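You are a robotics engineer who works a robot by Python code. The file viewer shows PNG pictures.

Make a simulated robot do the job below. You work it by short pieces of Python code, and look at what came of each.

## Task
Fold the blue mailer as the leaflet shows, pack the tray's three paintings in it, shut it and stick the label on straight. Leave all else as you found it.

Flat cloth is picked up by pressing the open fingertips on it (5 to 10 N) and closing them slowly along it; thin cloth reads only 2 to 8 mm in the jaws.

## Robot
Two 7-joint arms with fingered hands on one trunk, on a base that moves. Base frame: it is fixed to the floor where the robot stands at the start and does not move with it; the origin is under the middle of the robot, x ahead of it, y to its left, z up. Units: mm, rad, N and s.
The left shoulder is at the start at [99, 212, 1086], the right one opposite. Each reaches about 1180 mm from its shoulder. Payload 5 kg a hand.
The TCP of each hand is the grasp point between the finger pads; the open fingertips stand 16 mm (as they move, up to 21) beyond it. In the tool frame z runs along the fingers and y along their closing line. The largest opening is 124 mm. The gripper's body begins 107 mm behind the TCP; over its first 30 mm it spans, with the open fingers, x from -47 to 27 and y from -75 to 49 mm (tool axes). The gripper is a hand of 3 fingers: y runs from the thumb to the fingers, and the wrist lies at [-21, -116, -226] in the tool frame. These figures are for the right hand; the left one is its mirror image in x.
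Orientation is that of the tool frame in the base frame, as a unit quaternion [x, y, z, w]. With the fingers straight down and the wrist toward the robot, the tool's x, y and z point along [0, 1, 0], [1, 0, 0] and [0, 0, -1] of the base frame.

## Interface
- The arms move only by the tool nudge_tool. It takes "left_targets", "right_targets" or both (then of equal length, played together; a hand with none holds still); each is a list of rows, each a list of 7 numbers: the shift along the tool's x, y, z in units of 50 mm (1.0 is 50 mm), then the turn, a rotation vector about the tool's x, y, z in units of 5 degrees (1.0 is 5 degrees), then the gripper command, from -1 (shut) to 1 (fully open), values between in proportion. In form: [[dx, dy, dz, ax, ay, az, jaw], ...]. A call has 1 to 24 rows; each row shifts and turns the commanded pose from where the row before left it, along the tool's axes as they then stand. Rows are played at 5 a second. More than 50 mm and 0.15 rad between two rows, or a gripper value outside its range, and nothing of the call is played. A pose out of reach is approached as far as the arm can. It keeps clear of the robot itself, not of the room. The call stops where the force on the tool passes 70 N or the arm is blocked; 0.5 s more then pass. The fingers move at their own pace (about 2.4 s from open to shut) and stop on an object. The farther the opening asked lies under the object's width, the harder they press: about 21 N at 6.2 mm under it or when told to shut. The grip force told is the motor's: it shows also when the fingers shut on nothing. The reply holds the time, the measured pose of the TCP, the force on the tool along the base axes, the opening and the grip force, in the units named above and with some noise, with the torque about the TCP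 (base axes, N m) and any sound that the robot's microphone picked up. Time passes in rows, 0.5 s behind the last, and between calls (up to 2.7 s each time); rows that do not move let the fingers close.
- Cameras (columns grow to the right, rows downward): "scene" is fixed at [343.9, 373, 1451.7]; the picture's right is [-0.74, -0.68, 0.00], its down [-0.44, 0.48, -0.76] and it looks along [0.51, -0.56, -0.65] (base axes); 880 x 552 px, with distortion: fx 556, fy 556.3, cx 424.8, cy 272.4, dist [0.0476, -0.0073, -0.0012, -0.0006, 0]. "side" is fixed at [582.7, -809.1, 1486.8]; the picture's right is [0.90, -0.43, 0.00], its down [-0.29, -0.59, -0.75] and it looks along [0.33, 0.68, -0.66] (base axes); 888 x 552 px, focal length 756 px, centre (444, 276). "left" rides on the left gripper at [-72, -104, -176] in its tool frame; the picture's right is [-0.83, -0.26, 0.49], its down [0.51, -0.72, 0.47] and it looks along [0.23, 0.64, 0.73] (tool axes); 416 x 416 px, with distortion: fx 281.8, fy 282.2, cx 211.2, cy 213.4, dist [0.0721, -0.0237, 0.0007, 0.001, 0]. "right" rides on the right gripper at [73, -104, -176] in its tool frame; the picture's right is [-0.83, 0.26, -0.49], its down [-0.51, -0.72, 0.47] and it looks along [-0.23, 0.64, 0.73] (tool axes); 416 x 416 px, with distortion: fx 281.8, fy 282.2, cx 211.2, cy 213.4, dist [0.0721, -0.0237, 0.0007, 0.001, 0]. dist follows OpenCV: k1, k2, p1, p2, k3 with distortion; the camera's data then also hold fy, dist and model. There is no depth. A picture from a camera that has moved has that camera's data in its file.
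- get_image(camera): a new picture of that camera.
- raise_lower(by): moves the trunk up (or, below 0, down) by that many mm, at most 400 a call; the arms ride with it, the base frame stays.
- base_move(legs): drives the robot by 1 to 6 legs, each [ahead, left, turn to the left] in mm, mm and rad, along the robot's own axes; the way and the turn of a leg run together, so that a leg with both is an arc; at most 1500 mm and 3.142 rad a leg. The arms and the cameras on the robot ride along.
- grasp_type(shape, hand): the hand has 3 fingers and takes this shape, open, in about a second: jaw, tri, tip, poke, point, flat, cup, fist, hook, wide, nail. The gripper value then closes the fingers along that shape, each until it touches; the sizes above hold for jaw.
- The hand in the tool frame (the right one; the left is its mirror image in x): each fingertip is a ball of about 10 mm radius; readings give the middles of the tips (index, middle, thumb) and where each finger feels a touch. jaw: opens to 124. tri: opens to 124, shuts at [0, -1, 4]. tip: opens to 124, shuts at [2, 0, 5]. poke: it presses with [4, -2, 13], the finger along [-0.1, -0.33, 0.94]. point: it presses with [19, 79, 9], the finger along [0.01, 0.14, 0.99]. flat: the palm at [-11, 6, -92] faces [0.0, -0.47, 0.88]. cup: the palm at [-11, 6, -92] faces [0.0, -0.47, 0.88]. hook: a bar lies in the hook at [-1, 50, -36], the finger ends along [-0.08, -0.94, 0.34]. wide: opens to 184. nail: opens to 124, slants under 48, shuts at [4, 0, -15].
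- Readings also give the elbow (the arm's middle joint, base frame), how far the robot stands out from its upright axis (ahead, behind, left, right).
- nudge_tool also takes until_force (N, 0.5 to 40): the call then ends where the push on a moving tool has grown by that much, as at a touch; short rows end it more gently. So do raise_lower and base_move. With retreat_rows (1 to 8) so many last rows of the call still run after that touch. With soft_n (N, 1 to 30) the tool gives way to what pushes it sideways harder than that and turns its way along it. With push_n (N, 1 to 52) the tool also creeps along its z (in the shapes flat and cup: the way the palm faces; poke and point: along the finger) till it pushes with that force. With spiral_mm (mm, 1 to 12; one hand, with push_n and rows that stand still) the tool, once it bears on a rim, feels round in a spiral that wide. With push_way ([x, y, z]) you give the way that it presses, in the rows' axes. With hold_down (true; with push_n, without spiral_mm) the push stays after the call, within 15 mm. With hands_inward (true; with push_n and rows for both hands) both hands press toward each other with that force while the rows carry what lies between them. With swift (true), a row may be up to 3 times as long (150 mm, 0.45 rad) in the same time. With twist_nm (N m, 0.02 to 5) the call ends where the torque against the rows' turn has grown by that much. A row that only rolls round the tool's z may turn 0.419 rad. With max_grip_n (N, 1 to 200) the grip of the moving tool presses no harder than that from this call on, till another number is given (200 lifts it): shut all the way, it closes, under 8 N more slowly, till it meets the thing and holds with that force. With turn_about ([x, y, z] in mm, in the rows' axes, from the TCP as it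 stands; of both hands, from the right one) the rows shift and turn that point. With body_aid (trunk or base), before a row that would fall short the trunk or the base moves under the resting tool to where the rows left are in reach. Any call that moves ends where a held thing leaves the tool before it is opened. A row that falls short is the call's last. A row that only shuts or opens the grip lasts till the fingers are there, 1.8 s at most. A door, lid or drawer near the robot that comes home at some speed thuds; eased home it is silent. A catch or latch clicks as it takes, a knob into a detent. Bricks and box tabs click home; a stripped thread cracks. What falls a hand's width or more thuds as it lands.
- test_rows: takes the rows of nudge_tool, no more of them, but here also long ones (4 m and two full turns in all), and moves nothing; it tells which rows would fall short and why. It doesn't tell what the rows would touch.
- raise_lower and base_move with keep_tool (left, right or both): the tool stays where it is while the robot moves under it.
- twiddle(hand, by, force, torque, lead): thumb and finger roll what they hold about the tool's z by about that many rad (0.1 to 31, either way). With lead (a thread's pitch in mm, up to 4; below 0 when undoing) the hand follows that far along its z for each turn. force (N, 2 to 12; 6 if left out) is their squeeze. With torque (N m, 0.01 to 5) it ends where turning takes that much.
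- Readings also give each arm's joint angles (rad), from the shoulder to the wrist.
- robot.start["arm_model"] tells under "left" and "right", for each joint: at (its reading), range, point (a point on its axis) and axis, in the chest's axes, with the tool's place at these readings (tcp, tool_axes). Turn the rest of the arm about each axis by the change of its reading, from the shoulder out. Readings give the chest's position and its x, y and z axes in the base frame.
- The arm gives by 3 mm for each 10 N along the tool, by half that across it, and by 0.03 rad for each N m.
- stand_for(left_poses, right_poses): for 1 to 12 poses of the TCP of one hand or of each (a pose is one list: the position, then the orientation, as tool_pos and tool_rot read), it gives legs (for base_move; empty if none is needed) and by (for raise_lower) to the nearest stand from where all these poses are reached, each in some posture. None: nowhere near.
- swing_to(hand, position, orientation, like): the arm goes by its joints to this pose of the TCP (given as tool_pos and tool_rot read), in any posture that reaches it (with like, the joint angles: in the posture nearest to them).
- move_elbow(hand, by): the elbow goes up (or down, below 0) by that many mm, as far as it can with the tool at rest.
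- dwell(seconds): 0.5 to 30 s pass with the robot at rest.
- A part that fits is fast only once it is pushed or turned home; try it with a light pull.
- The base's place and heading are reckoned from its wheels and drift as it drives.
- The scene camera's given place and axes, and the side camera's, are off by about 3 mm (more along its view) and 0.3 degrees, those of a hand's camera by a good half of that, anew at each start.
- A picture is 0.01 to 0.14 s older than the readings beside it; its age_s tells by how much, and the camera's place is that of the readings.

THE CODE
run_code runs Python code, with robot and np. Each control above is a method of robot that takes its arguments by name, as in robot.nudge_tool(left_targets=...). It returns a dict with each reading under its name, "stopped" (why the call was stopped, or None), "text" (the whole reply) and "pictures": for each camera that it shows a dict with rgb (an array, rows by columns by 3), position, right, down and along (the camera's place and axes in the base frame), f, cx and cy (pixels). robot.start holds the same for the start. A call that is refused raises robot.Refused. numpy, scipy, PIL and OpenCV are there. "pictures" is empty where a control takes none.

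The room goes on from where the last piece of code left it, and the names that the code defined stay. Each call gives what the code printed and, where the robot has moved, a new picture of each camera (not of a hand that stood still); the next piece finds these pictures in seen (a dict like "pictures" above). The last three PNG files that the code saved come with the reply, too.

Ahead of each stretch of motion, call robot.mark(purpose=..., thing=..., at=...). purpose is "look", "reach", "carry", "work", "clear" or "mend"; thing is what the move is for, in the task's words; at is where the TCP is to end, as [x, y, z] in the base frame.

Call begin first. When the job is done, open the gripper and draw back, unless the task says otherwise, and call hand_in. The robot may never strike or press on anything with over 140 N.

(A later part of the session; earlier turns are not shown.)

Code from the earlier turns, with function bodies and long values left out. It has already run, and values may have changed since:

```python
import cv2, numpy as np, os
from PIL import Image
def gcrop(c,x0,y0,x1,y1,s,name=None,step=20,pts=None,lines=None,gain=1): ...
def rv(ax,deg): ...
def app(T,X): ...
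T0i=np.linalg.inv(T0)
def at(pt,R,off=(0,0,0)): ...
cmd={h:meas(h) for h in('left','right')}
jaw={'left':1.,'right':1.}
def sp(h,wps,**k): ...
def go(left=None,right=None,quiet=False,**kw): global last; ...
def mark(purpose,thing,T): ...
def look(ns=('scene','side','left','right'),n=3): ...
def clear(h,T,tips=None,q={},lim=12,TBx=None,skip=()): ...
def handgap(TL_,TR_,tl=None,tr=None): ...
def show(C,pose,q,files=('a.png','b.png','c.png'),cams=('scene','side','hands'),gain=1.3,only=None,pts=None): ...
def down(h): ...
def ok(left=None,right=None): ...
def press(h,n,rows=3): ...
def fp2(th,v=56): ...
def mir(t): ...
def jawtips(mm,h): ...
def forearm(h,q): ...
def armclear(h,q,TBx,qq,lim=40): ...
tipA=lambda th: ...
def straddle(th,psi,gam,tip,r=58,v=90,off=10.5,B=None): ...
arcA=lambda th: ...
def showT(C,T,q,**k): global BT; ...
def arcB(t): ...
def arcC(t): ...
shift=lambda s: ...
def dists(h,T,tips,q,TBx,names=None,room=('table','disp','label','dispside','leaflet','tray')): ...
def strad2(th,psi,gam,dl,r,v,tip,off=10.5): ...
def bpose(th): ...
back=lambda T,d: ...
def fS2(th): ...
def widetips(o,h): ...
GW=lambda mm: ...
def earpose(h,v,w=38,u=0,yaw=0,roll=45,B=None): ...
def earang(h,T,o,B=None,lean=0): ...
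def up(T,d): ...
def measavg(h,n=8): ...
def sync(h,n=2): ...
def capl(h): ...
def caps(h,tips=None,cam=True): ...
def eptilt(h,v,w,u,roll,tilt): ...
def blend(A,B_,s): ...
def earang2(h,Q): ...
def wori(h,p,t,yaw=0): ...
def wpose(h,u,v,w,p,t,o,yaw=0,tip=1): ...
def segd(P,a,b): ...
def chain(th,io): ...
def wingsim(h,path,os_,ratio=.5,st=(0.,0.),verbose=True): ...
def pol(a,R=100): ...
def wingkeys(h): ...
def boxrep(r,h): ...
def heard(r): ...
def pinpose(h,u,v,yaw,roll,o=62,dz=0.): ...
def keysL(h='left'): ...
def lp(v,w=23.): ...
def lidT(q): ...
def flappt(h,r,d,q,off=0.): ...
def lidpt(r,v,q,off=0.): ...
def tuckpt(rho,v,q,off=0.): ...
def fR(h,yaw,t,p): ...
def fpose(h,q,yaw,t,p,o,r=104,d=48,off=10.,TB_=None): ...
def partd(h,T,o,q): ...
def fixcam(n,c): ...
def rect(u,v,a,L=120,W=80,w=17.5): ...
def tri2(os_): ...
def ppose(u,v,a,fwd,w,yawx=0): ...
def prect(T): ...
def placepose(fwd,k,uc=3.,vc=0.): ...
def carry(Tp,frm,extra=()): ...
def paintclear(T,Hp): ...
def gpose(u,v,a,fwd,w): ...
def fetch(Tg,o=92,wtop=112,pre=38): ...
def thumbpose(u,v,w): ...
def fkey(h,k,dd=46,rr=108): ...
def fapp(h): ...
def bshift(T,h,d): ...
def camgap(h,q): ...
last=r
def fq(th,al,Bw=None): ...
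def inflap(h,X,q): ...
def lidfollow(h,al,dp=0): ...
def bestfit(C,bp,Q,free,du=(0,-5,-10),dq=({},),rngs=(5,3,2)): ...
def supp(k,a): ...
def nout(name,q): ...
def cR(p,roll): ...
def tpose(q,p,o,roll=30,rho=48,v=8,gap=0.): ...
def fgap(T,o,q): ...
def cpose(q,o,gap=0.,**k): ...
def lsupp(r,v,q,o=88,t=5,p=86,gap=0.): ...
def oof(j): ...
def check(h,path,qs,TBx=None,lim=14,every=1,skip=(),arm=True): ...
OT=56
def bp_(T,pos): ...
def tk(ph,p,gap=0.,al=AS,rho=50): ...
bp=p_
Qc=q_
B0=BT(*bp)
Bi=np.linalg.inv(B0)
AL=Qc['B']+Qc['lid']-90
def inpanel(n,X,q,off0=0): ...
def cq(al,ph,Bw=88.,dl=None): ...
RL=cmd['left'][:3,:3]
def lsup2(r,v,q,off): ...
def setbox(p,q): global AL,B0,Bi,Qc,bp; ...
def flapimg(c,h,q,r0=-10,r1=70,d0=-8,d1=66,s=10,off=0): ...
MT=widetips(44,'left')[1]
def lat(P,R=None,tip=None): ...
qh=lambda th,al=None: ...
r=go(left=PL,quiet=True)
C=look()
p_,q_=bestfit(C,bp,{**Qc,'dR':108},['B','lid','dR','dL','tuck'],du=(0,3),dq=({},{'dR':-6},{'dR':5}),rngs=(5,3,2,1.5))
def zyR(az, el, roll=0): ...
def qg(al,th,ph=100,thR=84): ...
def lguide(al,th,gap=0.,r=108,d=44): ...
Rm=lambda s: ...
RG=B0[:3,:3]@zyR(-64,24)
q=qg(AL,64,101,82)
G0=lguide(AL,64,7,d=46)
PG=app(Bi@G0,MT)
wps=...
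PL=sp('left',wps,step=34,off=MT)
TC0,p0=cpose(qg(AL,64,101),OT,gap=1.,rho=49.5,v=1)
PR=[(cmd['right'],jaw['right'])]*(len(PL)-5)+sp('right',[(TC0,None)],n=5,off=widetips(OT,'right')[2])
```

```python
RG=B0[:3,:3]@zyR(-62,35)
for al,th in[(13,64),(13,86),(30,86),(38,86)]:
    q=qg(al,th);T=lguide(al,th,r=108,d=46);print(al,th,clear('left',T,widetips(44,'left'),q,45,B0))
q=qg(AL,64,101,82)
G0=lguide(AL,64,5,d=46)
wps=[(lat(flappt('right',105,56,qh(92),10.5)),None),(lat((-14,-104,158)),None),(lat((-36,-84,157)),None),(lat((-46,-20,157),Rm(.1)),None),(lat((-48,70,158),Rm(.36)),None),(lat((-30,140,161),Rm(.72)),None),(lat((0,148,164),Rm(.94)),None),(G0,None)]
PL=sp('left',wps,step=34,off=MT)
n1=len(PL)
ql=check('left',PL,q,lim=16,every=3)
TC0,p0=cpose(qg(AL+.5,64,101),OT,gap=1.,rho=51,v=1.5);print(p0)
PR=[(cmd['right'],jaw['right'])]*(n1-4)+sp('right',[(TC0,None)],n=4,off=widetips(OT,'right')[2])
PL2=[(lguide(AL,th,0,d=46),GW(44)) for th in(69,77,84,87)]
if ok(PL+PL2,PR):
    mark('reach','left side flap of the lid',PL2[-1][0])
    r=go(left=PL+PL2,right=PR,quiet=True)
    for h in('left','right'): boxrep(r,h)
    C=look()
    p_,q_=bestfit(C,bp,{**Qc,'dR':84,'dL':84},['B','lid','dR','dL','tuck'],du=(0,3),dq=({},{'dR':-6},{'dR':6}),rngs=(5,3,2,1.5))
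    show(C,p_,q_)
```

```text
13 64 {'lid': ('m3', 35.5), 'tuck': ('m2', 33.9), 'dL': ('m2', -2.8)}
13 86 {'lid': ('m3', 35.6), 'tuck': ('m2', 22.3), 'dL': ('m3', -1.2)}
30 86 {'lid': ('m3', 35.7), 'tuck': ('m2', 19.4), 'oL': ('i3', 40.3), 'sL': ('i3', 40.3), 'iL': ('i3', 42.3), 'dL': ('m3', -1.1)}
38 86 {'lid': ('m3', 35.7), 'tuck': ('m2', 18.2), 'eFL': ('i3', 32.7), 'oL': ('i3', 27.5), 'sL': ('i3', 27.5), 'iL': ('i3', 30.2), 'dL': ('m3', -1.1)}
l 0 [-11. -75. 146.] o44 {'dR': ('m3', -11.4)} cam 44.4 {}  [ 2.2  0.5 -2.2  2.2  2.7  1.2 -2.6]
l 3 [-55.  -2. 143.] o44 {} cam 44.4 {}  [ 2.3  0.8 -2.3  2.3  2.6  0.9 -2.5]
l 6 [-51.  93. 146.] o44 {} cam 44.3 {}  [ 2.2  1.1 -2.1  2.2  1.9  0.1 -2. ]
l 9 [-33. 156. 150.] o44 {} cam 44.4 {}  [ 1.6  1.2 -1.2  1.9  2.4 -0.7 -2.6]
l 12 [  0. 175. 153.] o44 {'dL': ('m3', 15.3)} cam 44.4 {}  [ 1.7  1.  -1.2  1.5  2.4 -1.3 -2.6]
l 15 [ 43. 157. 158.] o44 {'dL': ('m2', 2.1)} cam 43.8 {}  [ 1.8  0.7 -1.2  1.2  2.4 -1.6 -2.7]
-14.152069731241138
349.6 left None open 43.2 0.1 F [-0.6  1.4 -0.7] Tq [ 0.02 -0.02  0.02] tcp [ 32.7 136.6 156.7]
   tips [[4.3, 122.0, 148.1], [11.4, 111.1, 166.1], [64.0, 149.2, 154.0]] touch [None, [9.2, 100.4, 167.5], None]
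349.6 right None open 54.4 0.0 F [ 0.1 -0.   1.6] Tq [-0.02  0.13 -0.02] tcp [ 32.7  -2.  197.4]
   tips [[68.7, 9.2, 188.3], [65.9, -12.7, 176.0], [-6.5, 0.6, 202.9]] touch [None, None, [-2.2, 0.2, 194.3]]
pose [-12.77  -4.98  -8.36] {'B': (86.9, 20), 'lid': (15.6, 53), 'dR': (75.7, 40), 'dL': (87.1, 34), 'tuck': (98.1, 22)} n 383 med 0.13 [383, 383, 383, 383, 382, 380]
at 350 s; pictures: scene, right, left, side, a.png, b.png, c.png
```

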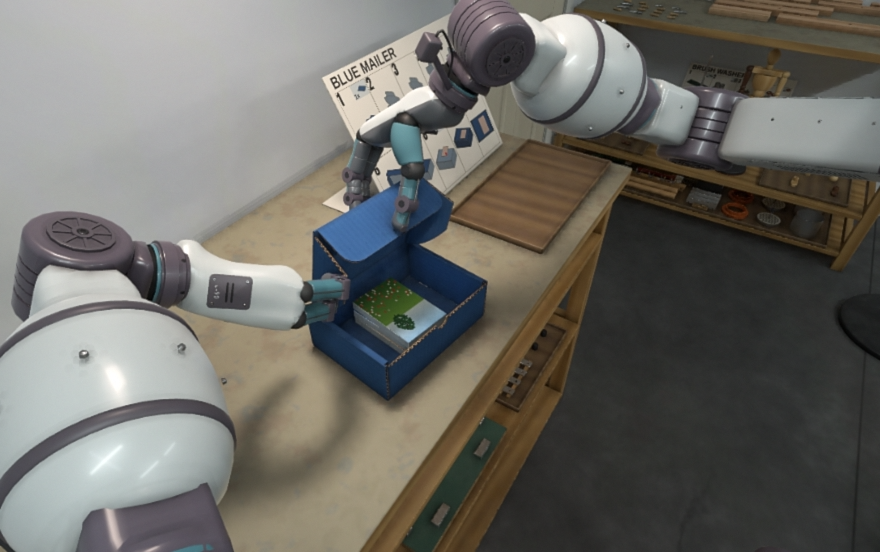

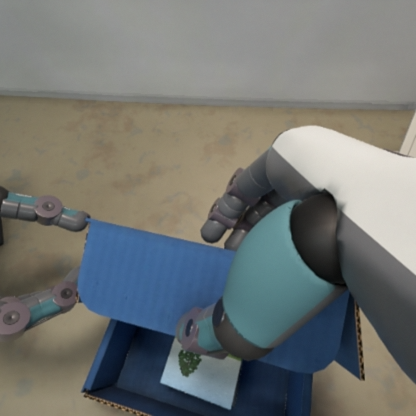

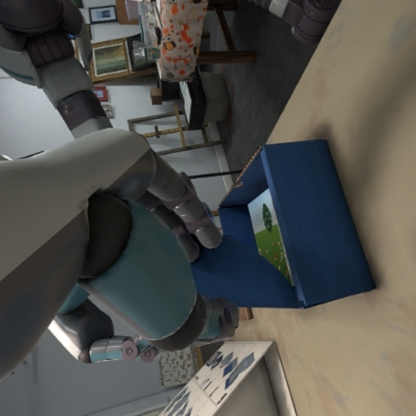

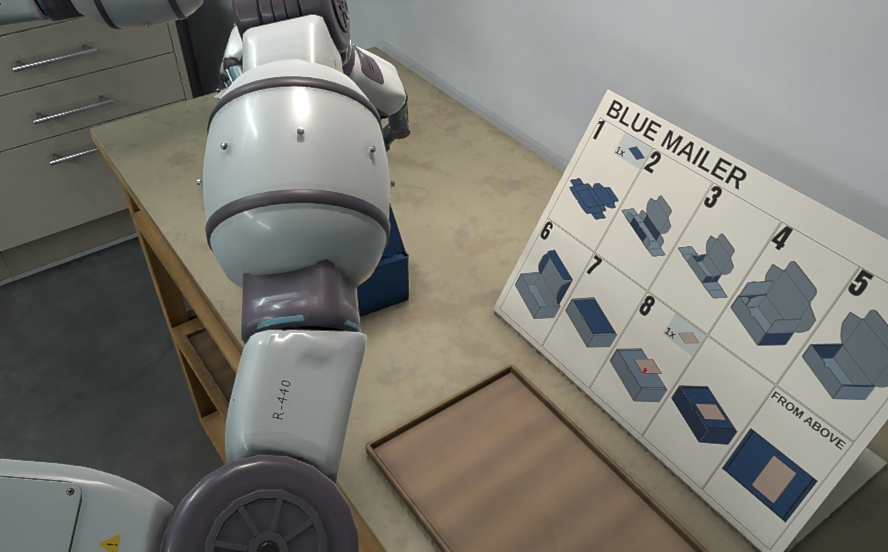

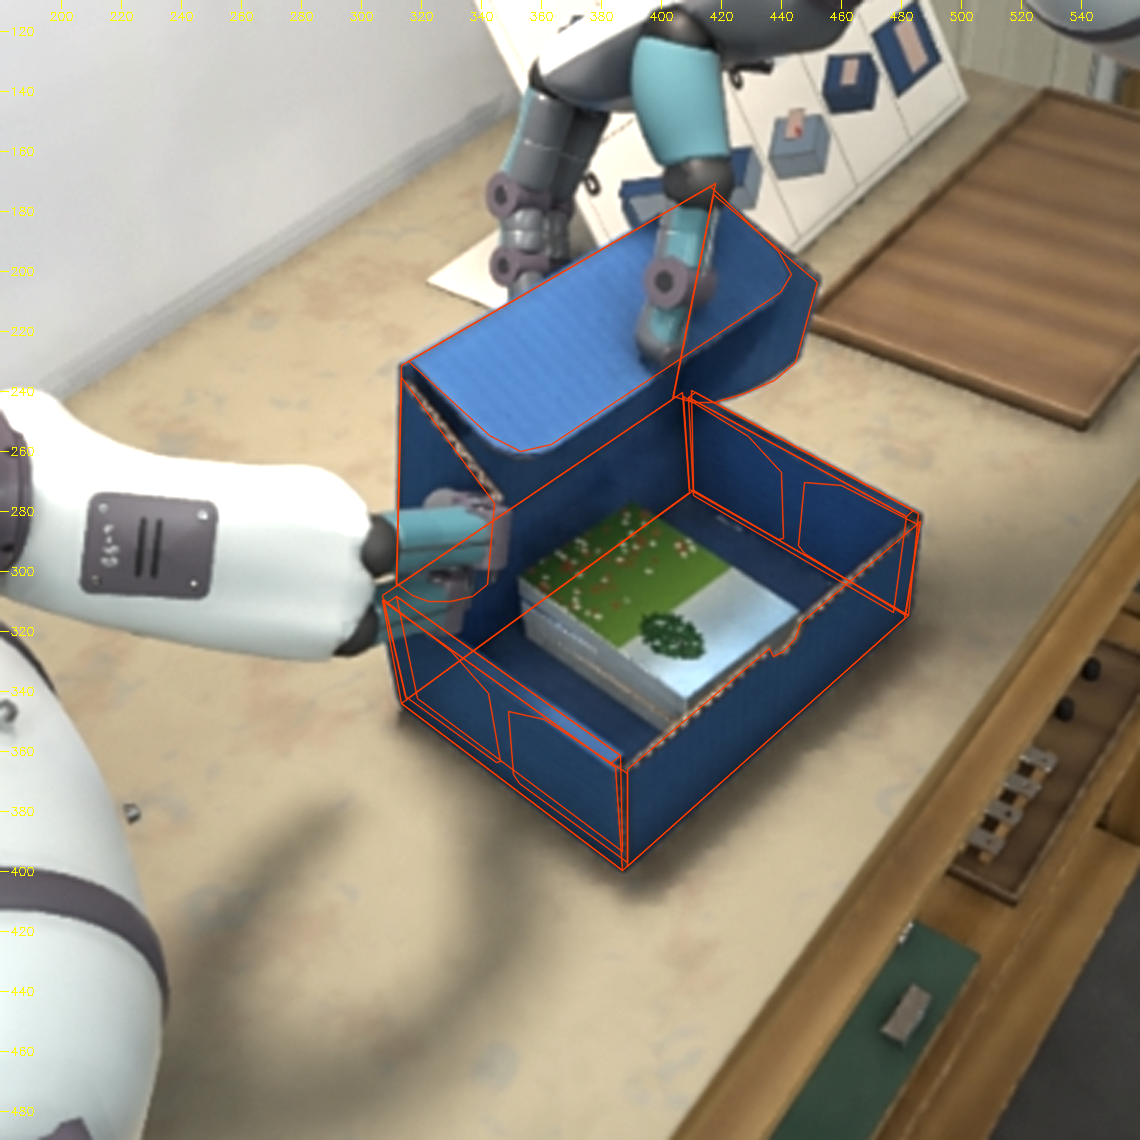

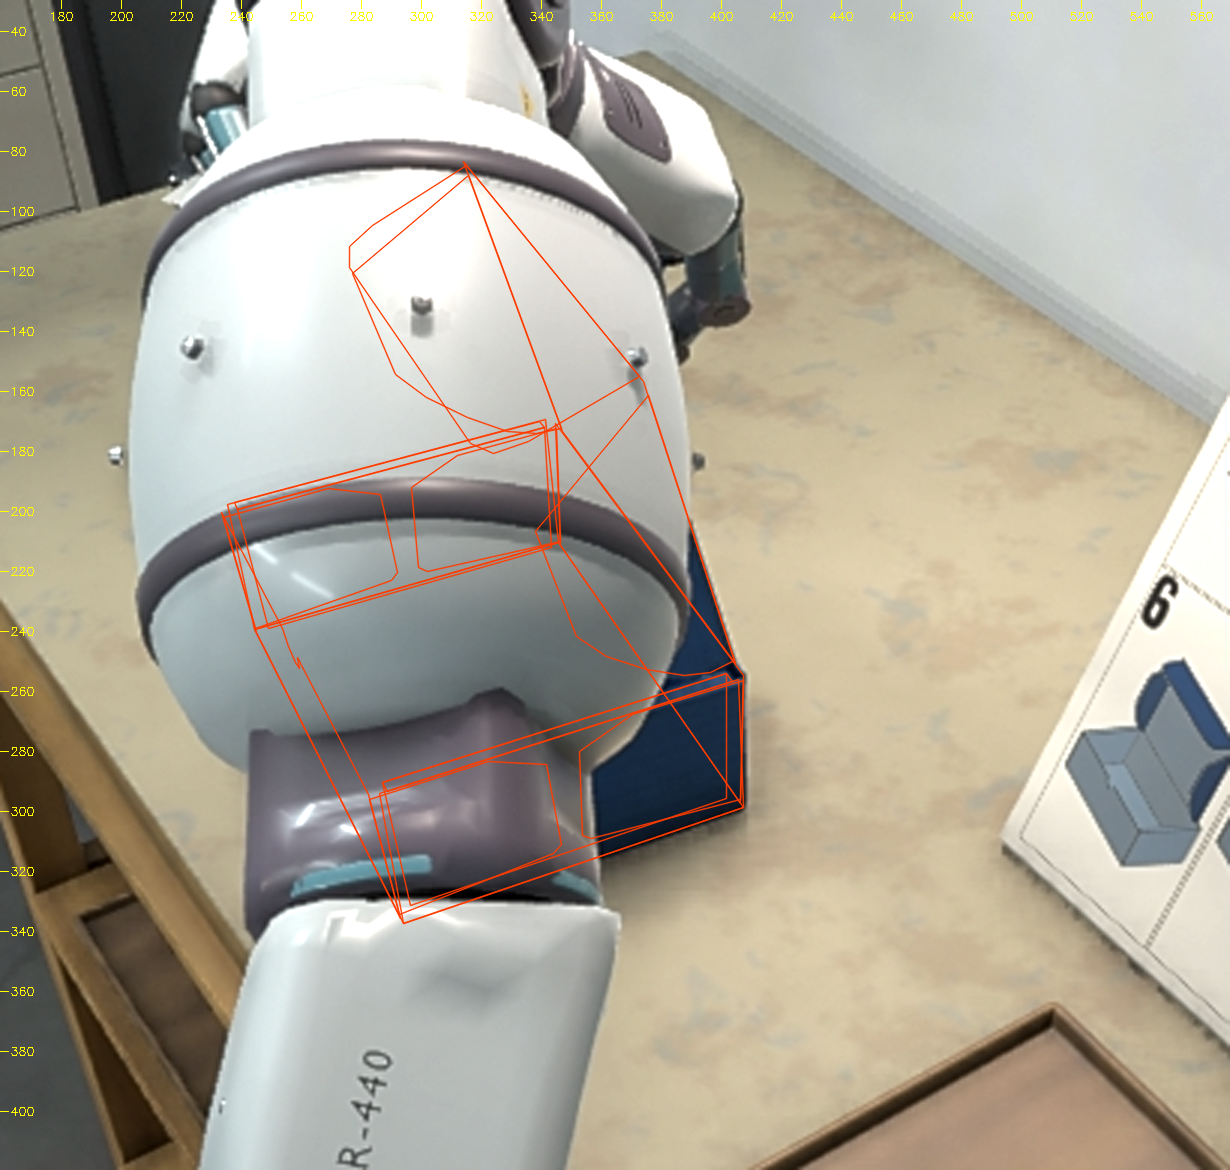

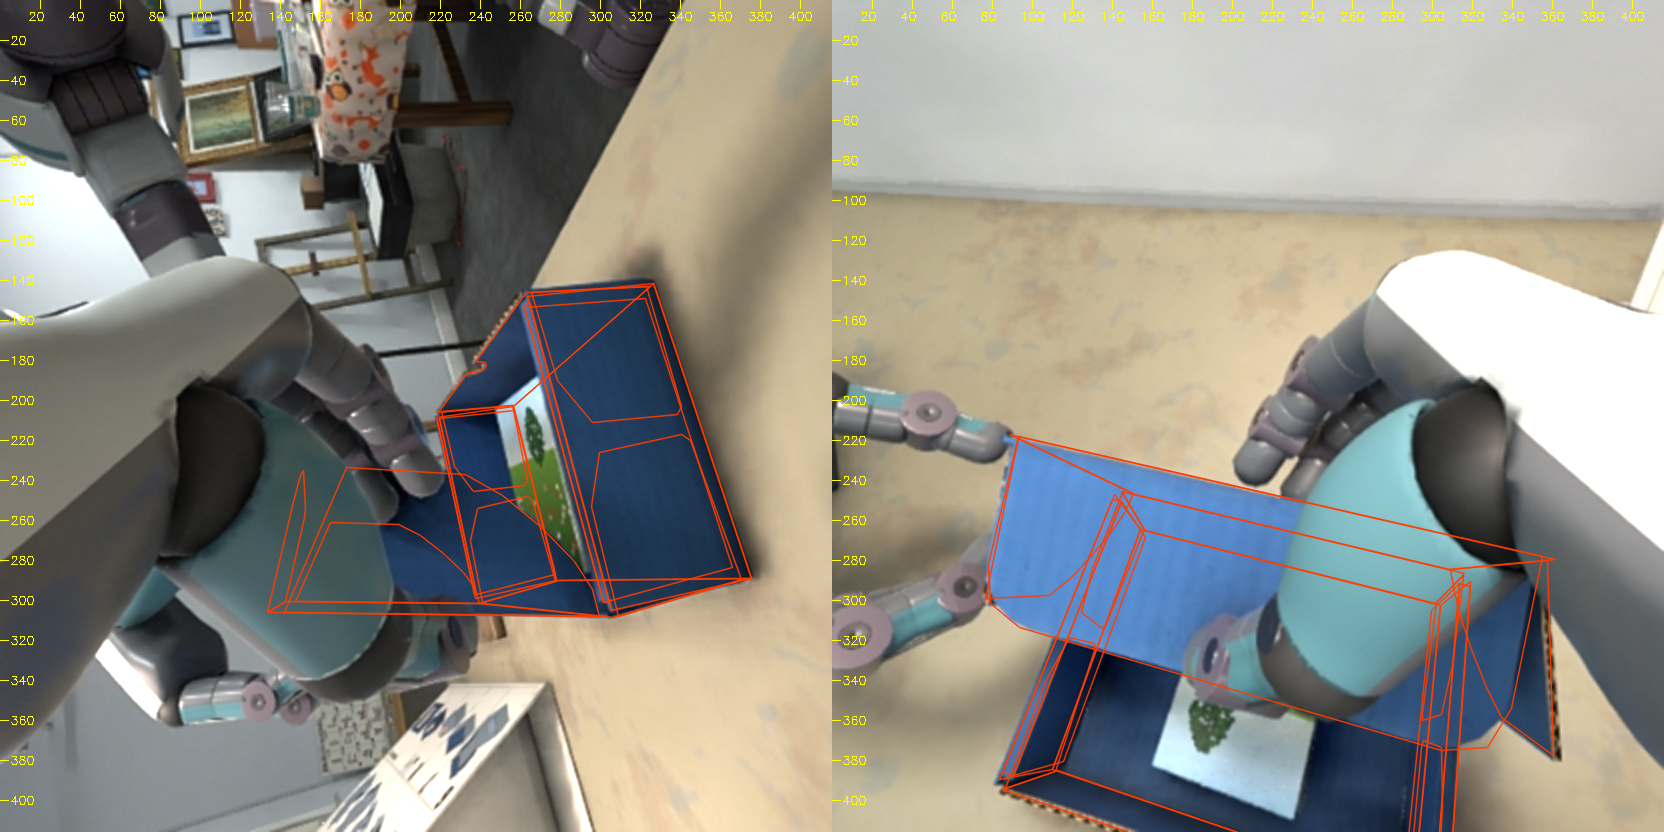

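```python
setbox(p_,q_);print(AL,last['left_joint angles'],app(T0i,last['left_elbow']).round())
def qg(al,th,ph=100,thR=84,Bw=87.3): return {**cq(al,ph,Bw),'dL':th,'dR':thR}
KS=[(14.5,51),(17,50.5),(20,50),(23.5,49.5),(27,49),(31,48.5),(34,48),(36,48)]
PR=[(cpose(qg(al,87,100.5),OT,gap=0.,rho=rho,v=1)[0],GW(OT)) for al,rho in KS]
PL=[(lguide(al-1,87.5,0,d=46),GW(44)) for al,rho in KS]
if ok(PL,PR):
    mark('work','lid',PR[-1][0])
    r=go(left=PL,right=PR,quiet=True)
    for h in('left','right'): boxrep(r,h)
    heard(r)
    C=look()
    p_,q_=bestfit(C,bp,{**qg(34,87,100,85)},['B','lid','dR','dL','tuck'],du=(0,-5),dq=({},{'lid':-3,'tuck':3},{'lid':-7,'tuck':6}),rngs=(5,3,2,1.5))
    show(C,p_,q_)
```

```text
12.548153505788562 [1.761, 0.742, -1.154, 1.25, 2.372, -1.585, -2.639] [-319.  482.  275.]
351.7 left None open 43.1 0.1 F [-1.   0.4  0.5] Tq [-0.03  0.01 -0.02] tcp [  2.2 137.4 123.6]
   tips [[-26.1, 122.8, 115.0], [-19.6, 111.5, 132.9], [33.5, 150.0, 120.9]] touch [None, [-22.1, 99.5, 134.5], None]
351.7 right None open 55.5 0.0 F [ 1.7 -1.7  5.8] Tq [-0.12 -0.08 -0.02] tcp [ -8.   -2.2 172.7]
   tips [[29.1, 8.9, 175.0], [30.2, -12.9, 162.6], [-46.2, -0.2, 167.0]] touch [None, [24.0, -14.1, 160.0], [-39.1, -0.7, 160.9]]
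EXTRA ["left joints allow a turn about the tool's z of: [0.698, -2.967]", "right joints allow a turn about the tool's z of: [1.571, -4.189]"]
pose [-22.05  -7.35  -9.85] {'B': (93.1, 36), 'lid': (20.8, 52), 'dR': (75.4, 37), 'dL': (86.4, 54), 'tuck': (120.0, 32)} n 319 med 0.15 [319, 302, 269, 235, 168, 133]
at 352 s; pictures: scene, right, left, side, a.png, b.png, c.png
```

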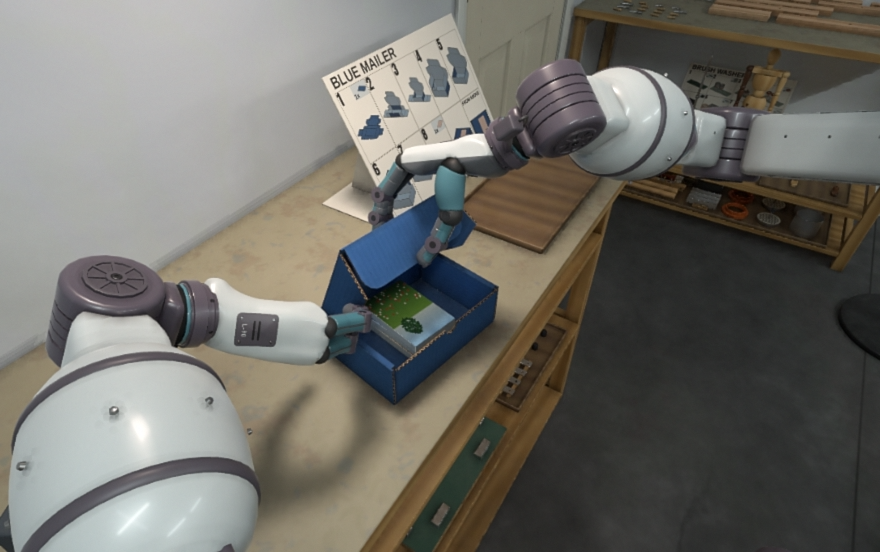

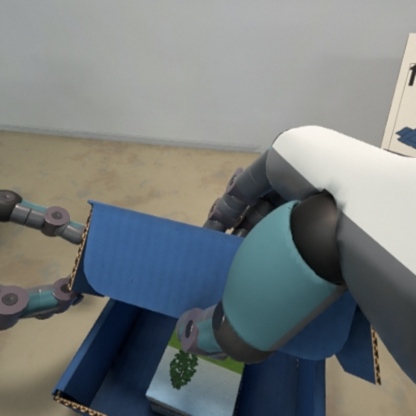

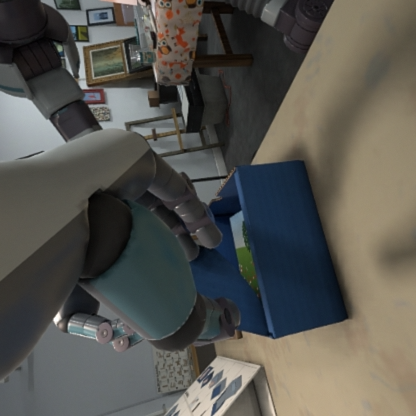

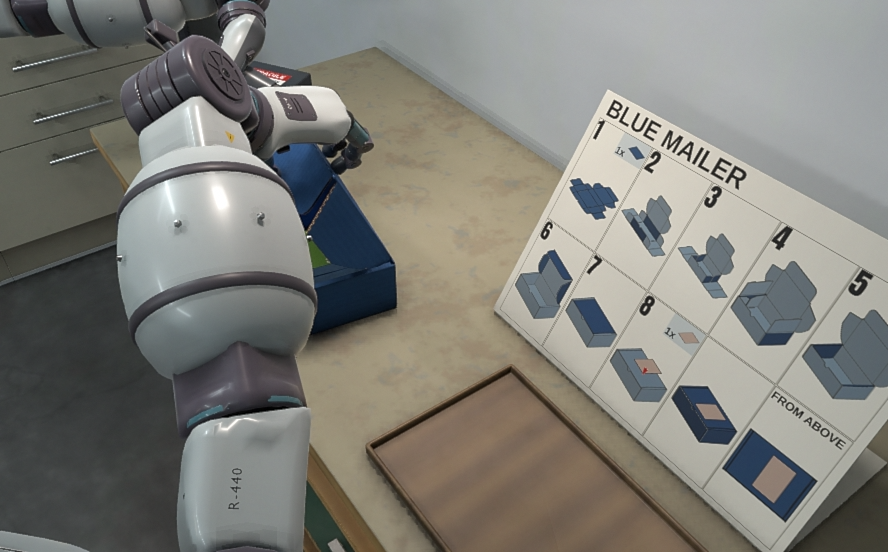

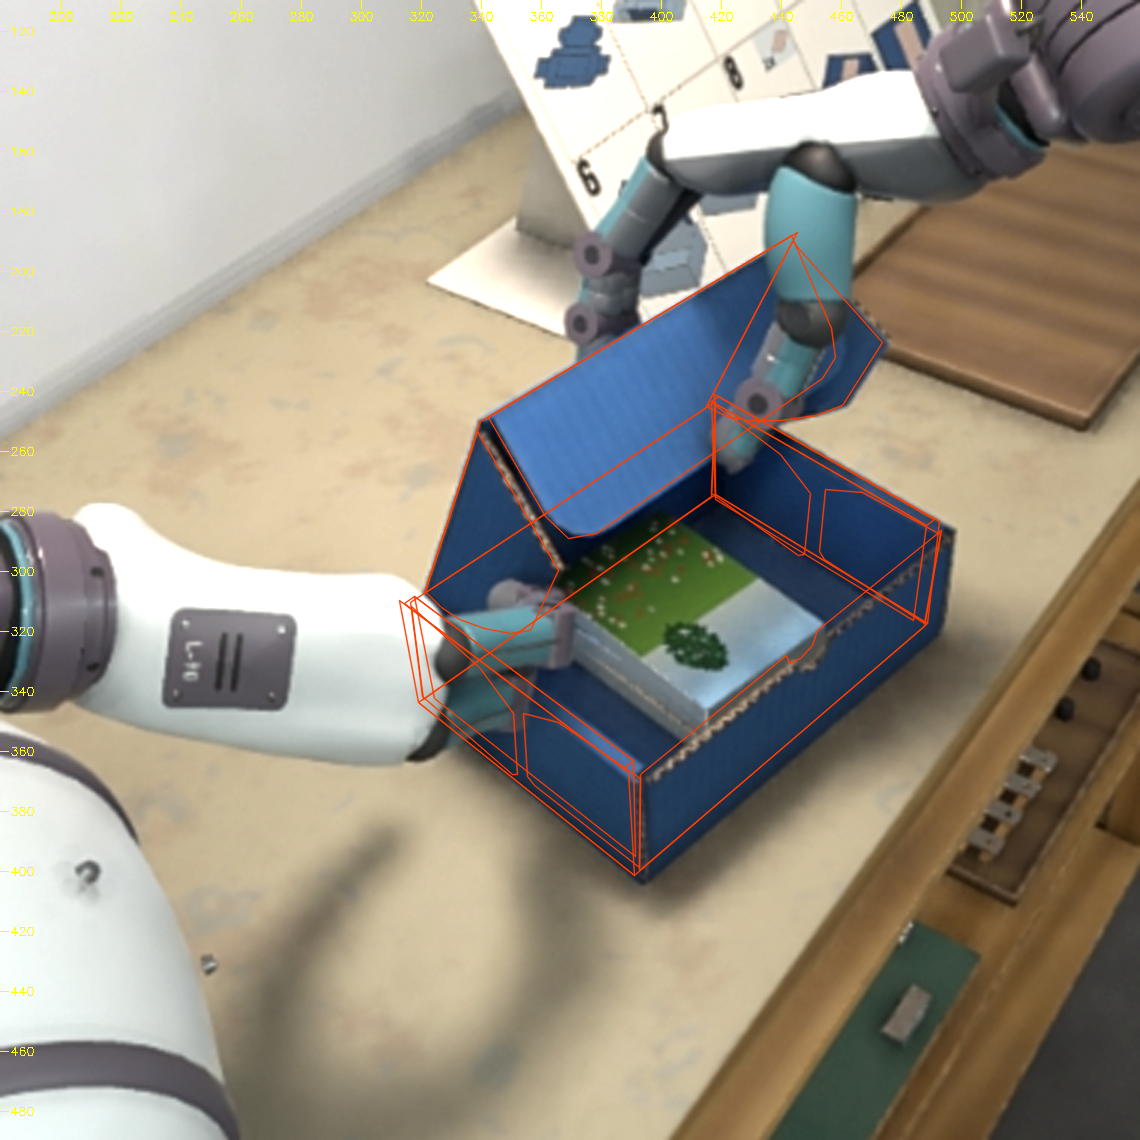

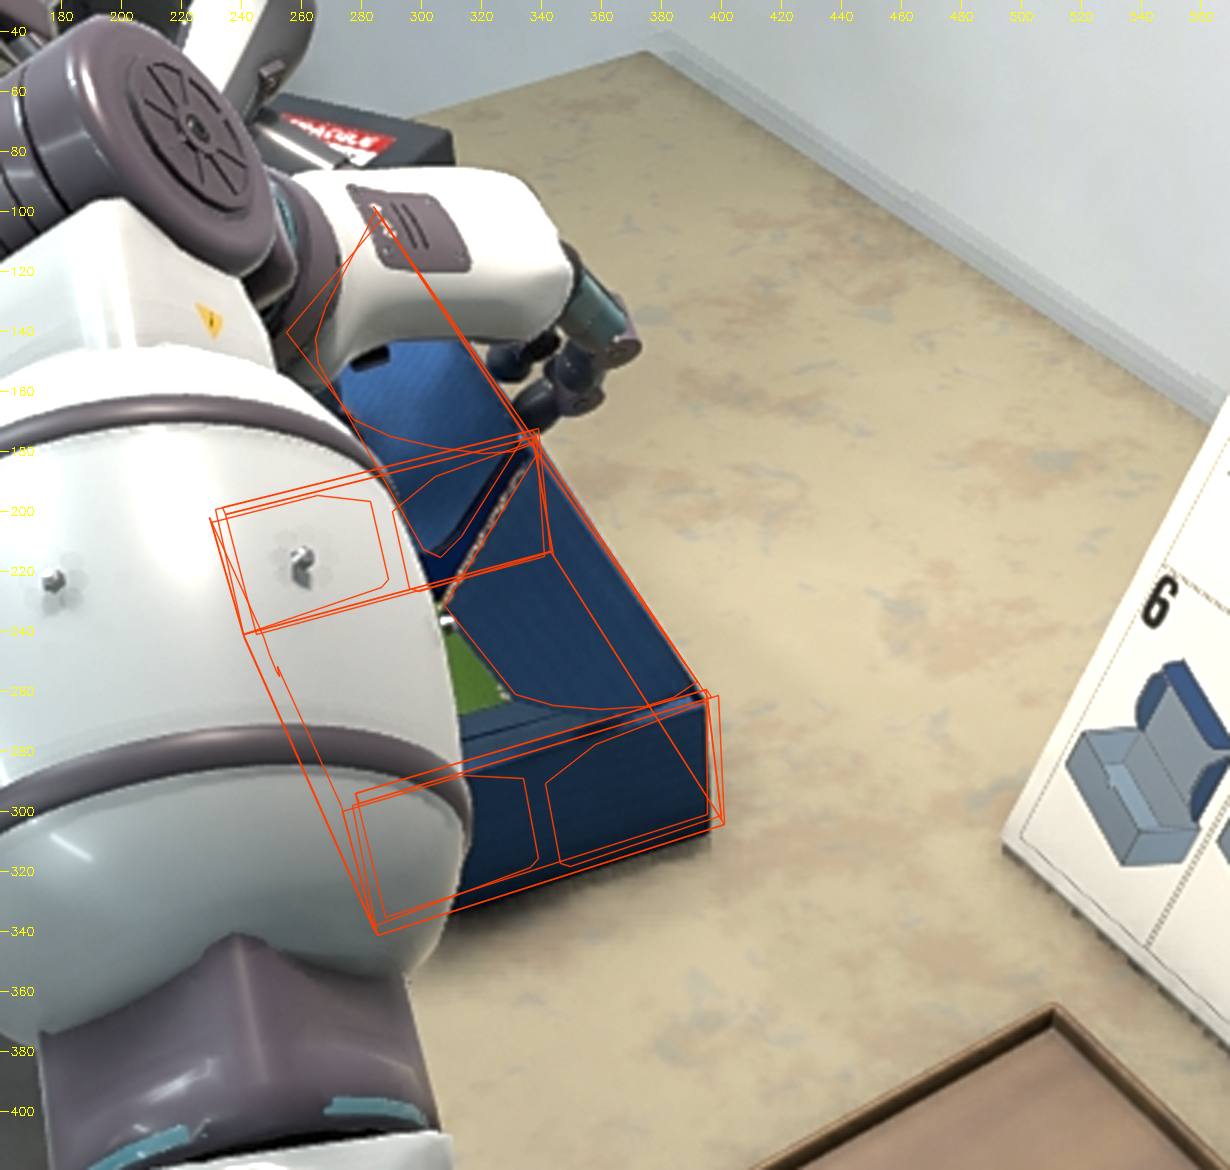

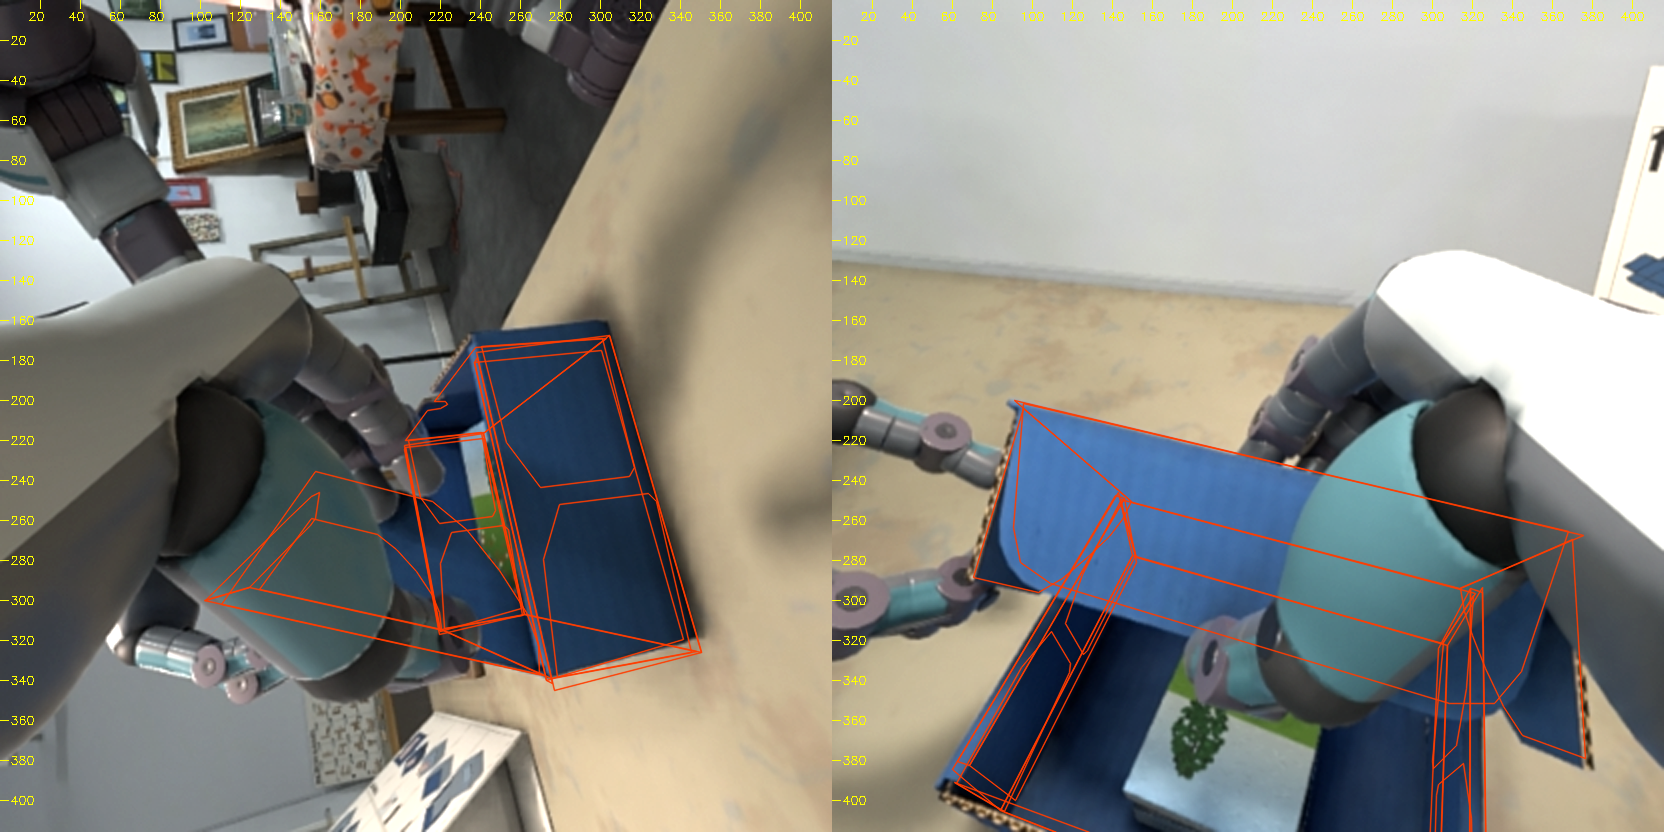

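```python
Bold=B0.copy()
p_,q_=bestfit(C,[-27.5,-6.5,-9.6],{**qg(24,86.4,116,75.4,88)},['B','lid','dR','dL','tuck'],du=(0,-2),dq=({},{'B':3,'lid':-3},{'tuck':3}),rngs=(3,2,1.5))
show(C,p_,q_,files=('a.png','c.png'),cams=('scene','hands'))
C6=look(('left','side'),n=8)
a=gcrop(C6['left'],220,280,300,360,11,None,gain=2.6,step=10)
b=gcrop(C6['side'],325,215,405,295,11,None,gain=2.6,step=10)
Image.fromarray(np.hstack([a,b])).save('b.png')
```

```text
pose [-28.9   -6.53 -10.23] {'B': (87.7, 49), 'lid': (26.3, 54), 'dR': (74.7, 42), 'dL': (86.1, 54), 'tuck': (123.4, 36)} n 450 med 0.16 [450, 444, 442, 441, 439, 431]
at 352 s; pictures: a.png, c.png, b.png
```

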